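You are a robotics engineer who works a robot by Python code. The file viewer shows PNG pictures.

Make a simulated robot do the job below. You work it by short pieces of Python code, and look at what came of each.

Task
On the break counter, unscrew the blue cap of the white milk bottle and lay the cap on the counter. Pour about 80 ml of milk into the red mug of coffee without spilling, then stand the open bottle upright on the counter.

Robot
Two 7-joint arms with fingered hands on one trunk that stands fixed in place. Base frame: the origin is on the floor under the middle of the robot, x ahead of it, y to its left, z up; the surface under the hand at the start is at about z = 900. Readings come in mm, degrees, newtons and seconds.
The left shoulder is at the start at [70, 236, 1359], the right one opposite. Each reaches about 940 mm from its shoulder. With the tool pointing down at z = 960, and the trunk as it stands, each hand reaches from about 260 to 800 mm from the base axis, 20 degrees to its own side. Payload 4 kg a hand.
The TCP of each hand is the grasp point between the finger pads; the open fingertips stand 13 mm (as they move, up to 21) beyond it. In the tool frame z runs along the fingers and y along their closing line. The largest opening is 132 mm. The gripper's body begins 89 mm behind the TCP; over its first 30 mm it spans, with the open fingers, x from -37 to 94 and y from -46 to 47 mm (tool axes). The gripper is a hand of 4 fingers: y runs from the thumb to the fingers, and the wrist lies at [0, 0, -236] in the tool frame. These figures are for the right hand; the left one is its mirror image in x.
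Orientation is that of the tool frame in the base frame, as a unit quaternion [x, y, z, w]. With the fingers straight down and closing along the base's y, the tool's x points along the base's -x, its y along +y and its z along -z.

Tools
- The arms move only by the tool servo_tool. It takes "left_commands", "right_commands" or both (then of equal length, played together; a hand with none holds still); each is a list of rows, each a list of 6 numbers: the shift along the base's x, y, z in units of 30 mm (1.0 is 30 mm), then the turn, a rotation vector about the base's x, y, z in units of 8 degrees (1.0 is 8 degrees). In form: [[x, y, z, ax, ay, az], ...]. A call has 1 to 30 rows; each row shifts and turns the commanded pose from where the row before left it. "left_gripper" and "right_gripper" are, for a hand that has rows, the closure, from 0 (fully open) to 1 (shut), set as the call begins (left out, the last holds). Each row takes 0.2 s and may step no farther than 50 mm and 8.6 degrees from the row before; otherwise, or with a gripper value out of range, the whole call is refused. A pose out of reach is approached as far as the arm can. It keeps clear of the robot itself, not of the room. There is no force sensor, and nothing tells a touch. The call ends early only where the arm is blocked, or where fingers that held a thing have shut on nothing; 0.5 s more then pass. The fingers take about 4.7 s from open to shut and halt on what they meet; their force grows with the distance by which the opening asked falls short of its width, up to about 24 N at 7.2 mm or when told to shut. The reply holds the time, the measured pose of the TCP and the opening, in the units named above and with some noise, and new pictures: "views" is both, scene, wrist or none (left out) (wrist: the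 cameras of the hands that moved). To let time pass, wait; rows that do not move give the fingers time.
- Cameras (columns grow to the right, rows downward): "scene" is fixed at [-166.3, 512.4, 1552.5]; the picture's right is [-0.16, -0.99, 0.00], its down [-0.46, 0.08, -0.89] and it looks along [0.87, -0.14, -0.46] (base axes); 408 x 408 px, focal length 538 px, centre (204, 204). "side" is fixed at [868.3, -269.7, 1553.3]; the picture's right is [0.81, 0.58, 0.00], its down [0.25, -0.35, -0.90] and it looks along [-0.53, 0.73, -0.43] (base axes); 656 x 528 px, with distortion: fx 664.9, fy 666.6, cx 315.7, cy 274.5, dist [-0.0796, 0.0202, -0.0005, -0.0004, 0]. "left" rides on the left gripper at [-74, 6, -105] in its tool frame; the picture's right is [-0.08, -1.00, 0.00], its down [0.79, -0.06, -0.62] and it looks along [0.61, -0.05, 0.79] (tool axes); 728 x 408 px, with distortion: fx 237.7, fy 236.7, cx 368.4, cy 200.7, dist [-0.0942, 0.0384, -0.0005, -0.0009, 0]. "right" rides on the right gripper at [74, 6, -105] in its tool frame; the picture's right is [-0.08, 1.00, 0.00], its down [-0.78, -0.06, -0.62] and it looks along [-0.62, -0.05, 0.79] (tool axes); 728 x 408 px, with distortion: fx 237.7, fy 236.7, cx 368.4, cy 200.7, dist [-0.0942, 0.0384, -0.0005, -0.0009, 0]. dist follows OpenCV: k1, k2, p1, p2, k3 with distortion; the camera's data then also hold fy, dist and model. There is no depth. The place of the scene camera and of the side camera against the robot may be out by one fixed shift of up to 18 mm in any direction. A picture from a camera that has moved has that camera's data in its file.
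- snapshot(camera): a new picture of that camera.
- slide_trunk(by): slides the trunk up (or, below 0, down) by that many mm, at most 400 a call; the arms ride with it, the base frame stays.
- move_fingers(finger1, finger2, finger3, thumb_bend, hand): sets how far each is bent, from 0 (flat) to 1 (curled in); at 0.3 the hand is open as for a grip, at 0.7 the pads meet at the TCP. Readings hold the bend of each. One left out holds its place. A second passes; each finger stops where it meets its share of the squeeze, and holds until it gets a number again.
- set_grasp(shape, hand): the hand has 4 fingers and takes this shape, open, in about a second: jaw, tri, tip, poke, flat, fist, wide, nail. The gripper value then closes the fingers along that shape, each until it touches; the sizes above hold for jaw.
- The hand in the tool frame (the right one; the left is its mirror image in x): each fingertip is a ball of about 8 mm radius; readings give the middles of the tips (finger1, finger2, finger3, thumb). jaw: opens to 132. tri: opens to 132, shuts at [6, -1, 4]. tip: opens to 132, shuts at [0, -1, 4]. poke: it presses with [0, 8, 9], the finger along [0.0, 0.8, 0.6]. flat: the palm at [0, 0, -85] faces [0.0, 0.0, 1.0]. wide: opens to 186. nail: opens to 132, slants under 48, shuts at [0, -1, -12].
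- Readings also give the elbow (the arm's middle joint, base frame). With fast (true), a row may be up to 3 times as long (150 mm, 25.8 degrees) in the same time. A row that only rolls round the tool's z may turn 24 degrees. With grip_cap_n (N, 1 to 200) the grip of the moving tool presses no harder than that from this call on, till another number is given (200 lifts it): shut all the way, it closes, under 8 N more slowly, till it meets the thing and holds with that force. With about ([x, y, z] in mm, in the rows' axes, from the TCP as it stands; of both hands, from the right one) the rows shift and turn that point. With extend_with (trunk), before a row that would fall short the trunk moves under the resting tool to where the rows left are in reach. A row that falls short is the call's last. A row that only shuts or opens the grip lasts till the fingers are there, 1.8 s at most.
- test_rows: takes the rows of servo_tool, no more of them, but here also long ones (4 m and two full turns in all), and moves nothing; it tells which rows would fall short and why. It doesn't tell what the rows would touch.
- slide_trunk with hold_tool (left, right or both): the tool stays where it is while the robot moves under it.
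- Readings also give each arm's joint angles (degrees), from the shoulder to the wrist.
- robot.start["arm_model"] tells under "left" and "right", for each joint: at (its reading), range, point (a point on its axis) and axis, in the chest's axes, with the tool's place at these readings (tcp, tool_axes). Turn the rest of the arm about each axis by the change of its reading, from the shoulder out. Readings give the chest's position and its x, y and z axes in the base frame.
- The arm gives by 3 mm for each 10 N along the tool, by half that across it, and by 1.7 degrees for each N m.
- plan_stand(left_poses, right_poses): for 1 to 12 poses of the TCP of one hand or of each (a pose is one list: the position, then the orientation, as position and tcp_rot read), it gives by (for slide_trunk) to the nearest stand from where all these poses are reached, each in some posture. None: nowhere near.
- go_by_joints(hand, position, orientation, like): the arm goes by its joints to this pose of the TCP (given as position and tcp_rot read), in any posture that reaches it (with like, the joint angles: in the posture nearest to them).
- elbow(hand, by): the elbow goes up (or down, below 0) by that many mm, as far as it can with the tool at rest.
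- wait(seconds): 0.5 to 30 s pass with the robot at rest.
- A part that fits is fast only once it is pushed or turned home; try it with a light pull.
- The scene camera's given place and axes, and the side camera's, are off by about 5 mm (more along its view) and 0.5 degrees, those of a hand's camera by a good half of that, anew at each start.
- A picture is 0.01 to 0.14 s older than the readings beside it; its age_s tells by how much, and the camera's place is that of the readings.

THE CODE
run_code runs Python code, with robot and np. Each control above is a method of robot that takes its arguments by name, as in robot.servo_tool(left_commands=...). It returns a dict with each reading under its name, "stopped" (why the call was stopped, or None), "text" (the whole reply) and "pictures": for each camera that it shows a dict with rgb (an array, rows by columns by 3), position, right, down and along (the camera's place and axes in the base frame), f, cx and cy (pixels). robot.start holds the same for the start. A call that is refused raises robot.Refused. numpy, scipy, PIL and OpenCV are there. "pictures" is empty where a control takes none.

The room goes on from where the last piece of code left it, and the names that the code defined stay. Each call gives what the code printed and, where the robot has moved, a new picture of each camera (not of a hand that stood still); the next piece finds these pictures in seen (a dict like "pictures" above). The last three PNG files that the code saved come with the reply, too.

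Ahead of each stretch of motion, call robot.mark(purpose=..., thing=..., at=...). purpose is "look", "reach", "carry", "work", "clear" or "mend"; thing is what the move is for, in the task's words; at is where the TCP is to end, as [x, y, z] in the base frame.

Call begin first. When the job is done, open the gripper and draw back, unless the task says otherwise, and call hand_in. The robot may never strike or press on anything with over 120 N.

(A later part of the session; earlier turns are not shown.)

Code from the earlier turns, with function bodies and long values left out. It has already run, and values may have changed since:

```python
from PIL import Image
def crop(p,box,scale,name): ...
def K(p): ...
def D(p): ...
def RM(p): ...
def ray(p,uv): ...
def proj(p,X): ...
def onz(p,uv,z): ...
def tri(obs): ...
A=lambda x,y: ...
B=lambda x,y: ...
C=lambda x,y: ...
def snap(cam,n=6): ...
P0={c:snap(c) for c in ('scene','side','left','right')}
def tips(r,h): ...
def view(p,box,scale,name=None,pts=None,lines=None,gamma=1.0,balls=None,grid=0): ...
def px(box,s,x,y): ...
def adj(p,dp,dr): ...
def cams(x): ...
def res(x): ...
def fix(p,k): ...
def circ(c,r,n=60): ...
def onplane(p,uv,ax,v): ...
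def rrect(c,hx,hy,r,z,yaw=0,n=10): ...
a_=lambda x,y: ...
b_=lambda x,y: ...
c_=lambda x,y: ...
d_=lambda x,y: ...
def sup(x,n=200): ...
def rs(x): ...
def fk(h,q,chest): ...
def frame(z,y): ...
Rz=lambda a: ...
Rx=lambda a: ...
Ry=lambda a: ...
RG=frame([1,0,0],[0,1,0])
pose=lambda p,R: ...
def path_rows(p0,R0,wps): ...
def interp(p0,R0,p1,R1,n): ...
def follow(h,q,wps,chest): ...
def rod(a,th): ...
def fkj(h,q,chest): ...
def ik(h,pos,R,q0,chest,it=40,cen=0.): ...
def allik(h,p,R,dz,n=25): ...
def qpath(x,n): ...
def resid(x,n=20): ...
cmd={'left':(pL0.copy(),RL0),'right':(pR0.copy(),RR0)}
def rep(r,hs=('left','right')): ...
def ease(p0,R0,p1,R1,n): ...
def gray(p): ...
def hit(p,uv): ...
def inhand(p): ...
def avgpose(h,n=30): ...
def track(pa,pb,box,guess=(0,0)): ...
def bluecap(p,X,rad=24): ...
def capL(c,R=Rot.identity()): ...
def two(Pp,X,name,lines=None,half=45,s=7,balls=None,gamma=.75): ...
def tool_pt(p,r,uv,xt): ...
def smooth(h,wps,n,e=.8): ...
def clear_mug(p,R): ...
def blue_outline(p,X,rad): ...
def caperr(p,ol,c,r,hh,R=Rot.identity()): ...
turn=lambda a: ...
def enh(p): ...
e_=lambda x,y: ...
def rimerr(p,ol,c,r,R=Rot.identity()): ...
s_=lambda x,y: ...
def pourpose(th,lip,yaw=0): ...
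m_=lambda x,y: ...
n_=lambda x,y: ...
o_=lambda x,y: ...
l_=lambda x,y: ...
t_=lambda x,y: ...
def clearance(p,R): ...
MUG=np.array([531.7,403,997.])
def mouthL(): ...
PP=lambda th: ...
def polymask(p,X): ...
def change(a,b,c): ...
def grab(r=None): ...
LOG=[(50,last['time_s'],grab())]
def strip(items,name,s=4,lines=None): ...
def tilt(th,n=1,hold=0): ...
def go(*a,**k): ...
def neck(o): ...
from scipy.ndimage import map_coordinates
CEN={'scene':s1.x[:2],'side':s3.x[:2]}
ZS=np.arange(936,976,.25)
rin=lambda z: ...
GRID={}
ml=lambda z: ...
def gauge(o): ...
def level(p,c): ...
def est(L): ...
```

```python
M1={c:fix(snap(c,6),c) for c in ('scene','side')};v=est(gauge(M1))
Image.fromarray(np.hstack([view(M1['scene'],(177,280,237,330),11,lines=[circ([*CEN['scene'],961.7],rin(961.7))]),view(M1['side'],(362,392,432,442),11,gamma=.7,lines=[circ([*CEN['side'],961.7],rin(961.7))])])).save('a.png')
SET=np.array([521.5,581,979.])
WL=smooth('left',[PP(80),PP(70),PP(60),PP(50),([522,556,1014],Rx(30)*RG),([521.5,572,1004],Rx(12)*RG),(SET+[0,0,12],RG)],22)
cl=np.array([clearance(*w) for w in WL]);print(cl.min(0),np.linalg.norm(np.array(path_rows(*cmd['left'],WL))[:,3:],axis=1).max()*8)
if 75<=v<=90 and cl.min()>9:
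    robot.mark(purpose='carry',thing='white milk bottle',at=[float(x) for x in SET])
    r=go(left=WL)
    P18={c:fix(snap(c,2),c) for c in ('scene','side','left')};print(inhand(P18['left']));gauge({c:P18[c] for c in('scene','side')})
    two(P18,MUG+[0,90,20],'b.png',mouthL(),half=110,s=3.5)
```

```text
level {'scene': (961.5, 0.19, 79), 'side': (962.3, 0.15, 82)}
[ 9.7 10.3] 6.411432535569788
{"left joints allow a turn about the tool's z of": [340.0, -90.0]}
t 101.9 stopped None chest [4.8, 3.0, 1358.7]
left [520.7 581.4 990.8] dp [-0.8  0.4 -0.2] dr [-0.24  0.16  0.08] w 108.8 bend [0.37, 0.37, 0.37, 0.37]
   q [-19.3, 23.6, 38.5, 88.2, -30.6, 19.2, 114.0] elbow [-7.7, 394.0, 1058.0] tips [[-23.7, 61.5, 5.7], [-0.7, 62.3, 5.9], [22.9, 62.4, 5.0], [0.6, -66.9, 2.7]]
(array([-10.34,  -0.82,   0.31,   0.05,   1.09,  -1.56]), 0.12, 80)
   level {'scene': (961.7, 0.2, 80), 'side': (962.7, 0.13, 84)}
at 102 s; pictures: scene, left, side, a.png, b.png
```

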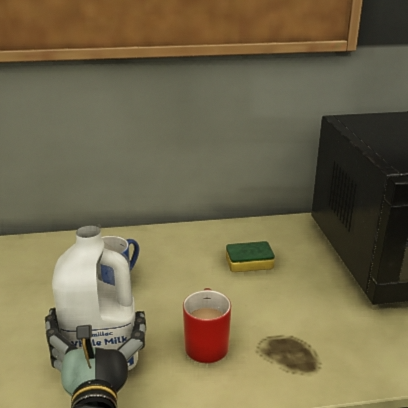

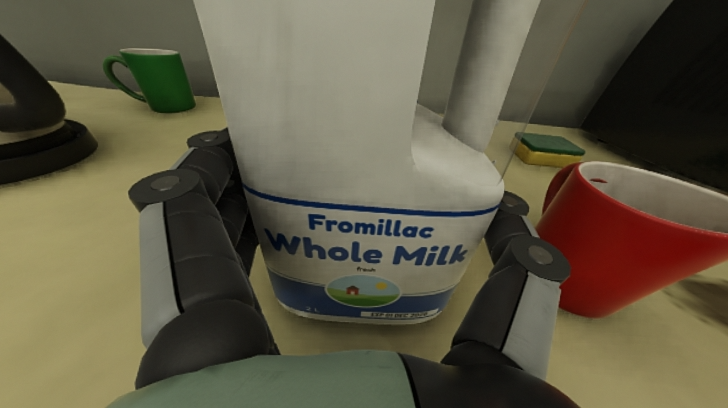

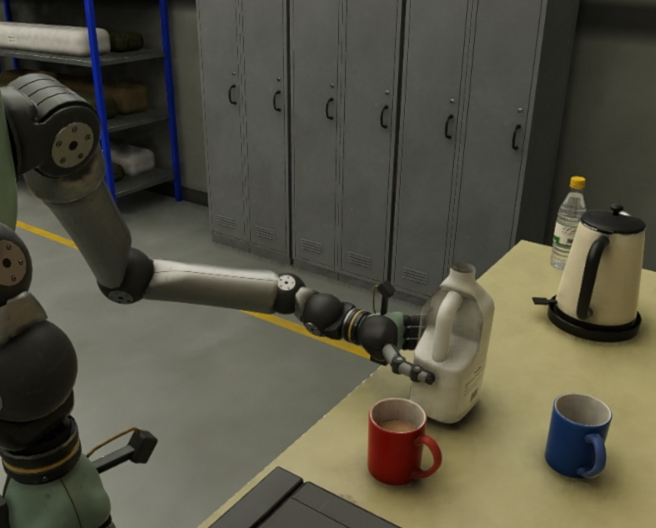

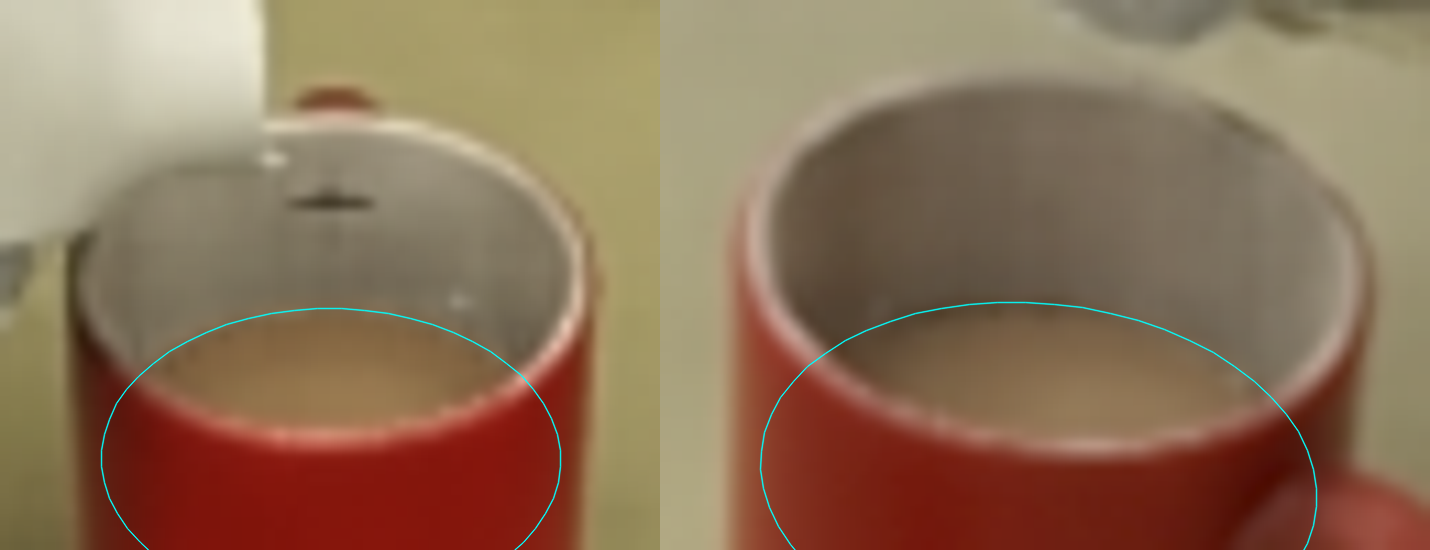

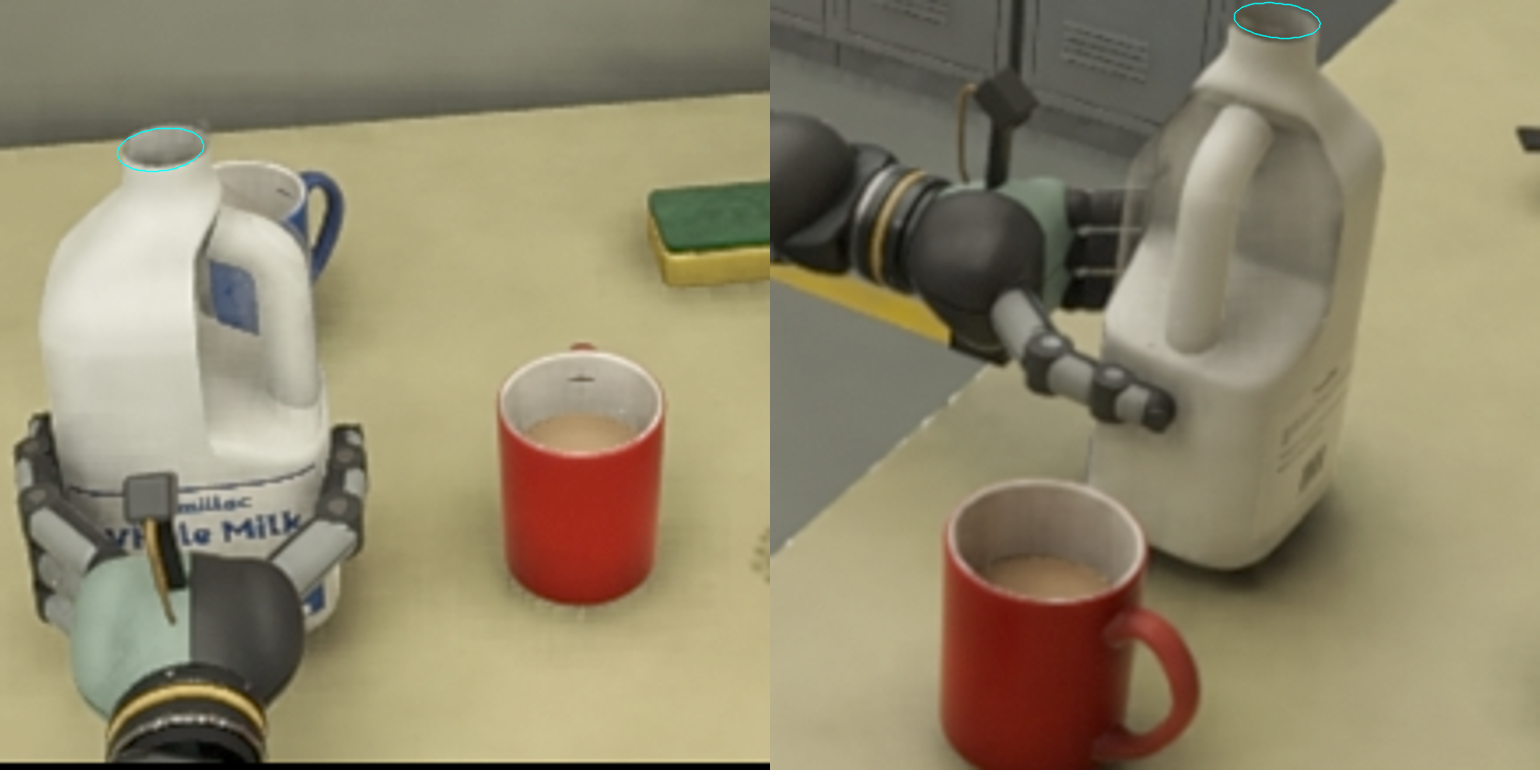

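```python
r=go(left=ease(*cmd['left'],SET+[0,0,-.3],Ry(-.5)*RG,4))
robot.mark(purpose='clear',thing='white milk bottle',at=[410,578,995])
r=go(left=[cmd['left']]*4,left_gripper=0.0)
ih=inhand(snap('left',1));print(ih)
if r['left_width']>129 and abs(ih[0][3:5]).max()<2:
    r=go(left=smooth('left',[([470,580.5,981],RG),([410,578,995],RG)],9))
    P19={c:fix(snap(c,4),c) for c in ('scene','side','left','right')};gauge({c:P19[c] for c in('scene','side')})
    Image.fromarray(np.vstack([np.hstack([view(o['scene'],(30,215,330,408),2.6),view(o['side'],(330,290,630,483+0),2.6)]) for o in (P0,P19)])).save('a.png')
    Image.fromarray(np.hstack([view(P19['scene'],(110,270,270,400),5),view(P19['side'],(335,385,495,515),5)])).save('b.png')
    Image.fromarray(P19['right']['rgb']).save('c.png')
```

```text
{"left joints allow a turn about the tool's z of": [340.0, -90.0]}
t 103.0 stopped None chest [4.7, 2.9, 1358.8]
left [520.7 581.9 979. ] dp [-0.8  0.9  0.3] dr [0.08 0.01 0.24] w 108.8 bend [0.37, 0.37, 0.37, 0.37]
   q [-18.7, 23.5, 37.5, 85.8, -30.1, 21.4, 112.3] elbow [-6.4, 390.3, 1056.9] tips [[-23.7, 61.5, 5.7], [-0.7, 62.3, 5.9], [22.9, 62.4, 5.0], [0.6, -66.9, 2.7]]
{"left joints allow a turn about the tool's z of": [340.0, -90.0]}
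t 105.7 stopped None chest [3.6, 3.1, 1359.6]
left [522.3 581.6 977.4] dp [ 0.8  0.6 -1.3] dr [-0.    0.01  0.16] w 130.6 bend [0.3, 0.3, 0.3, 0.31]
   q [-18.3, 23.6, 37.4, 85.2, -30.2, 21.5, 112.3] elbow [-8.4, 391.3, 1056.5] tips [[-23.7, 74.2, 5.4], [-0.3, 74.5, 4.8], [23.2, 74.5, 4.6], [-0.5, -76.4, 2.9]]
(array([-11.34,  -0.55,   1.02,  -0.07,   0.37,  -1.41]), 0.15, 80)
{"left joints allow a turn about the tool's z of": [340.0, -70.0]}
t 107.9 stopped None chest [2.7, 2.7, 1358.6]
left [410.3 578.6 995.3] dp [0.3 0.6 0.3] dr [-0.08 -0.16  0.24] w 130.6 bend [0.3, 0.3, 0.3, 0.31]
   q [-34.4, 18.0, 46.9, 97.0, -32.3, 26.8, 116.2] elbow [-96.2, 364.9, 1079.2] tips [[-23.7, 74.2, 5.4], [-0.3, 74.5, 4.8], [23.2, 74.5, 4.6], [-0.5, -76.4, 2.9]]
   level {'scene': (961.7, 0.2, 80), 'side': (962.6, 0.13, 83)}
at 108 s; pictures: scene, left, side, a.png, b.png, c.png
```

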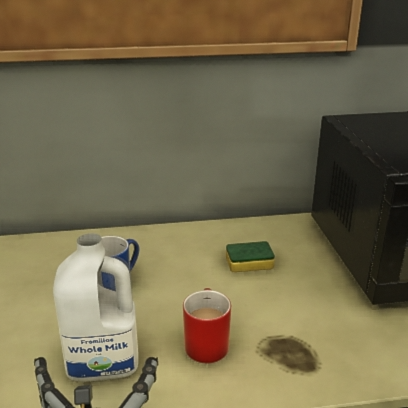

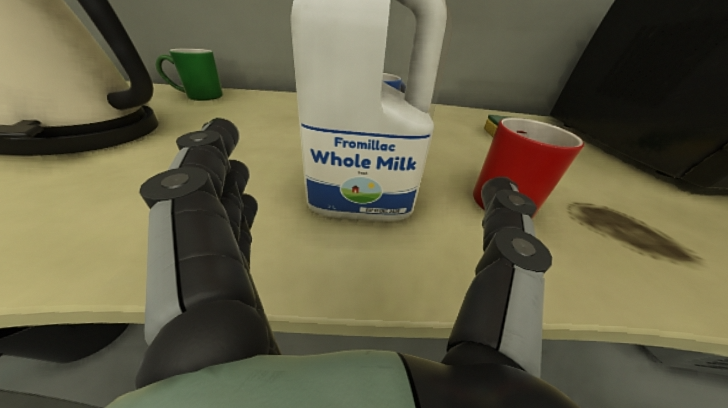

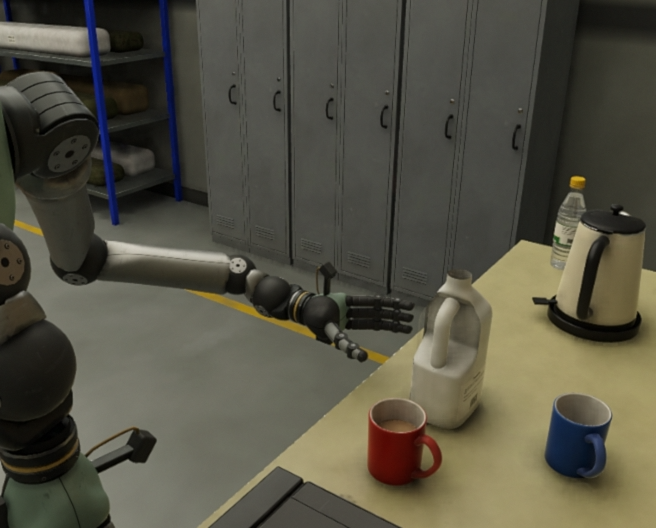

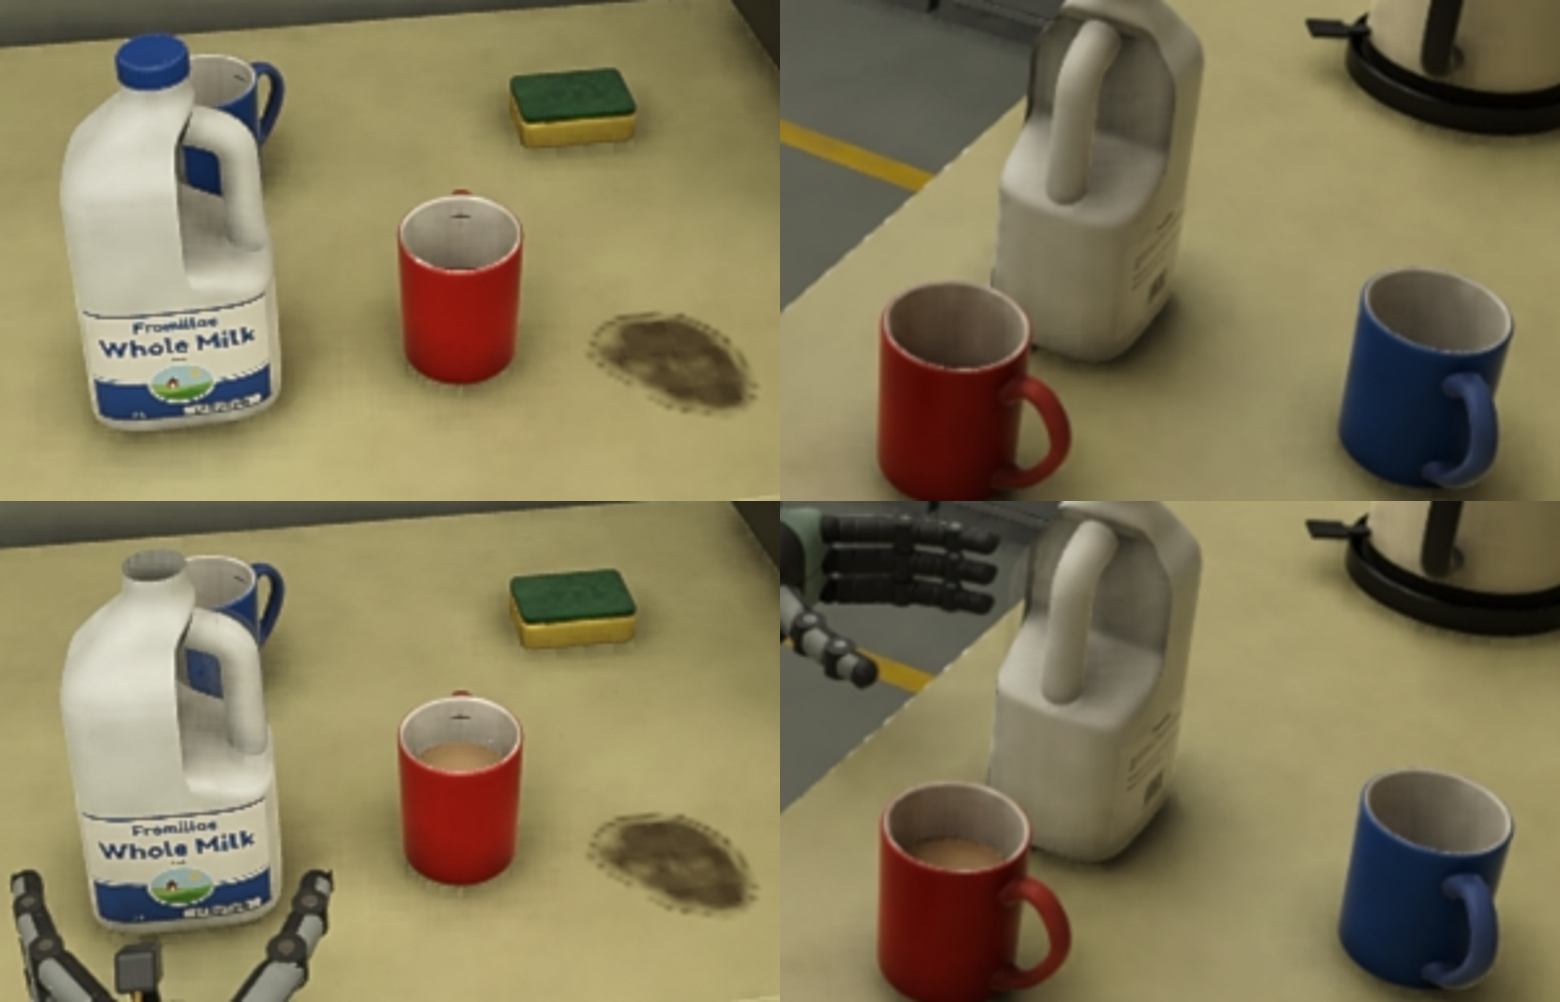

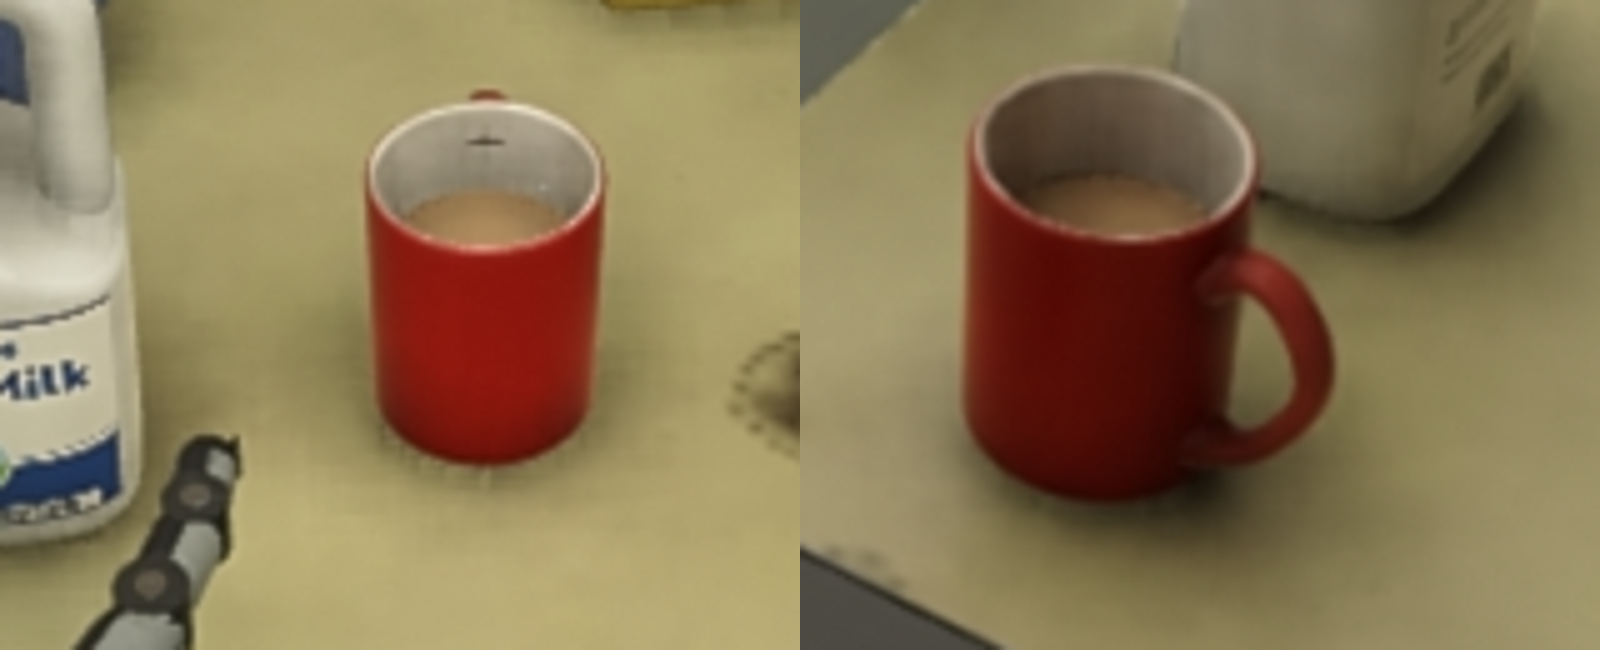

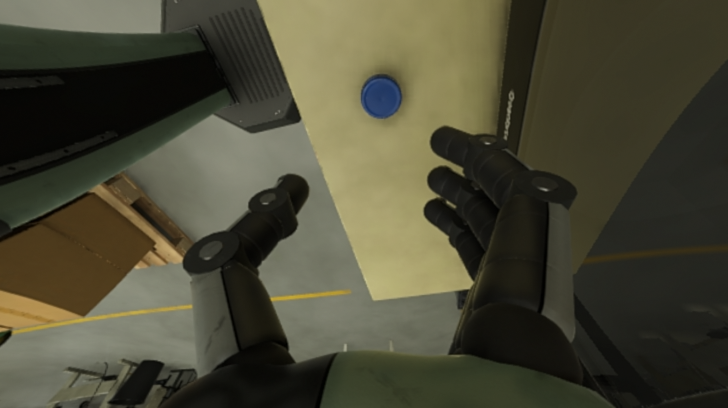

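Request:
hand_in()

```text
Handed in.
```

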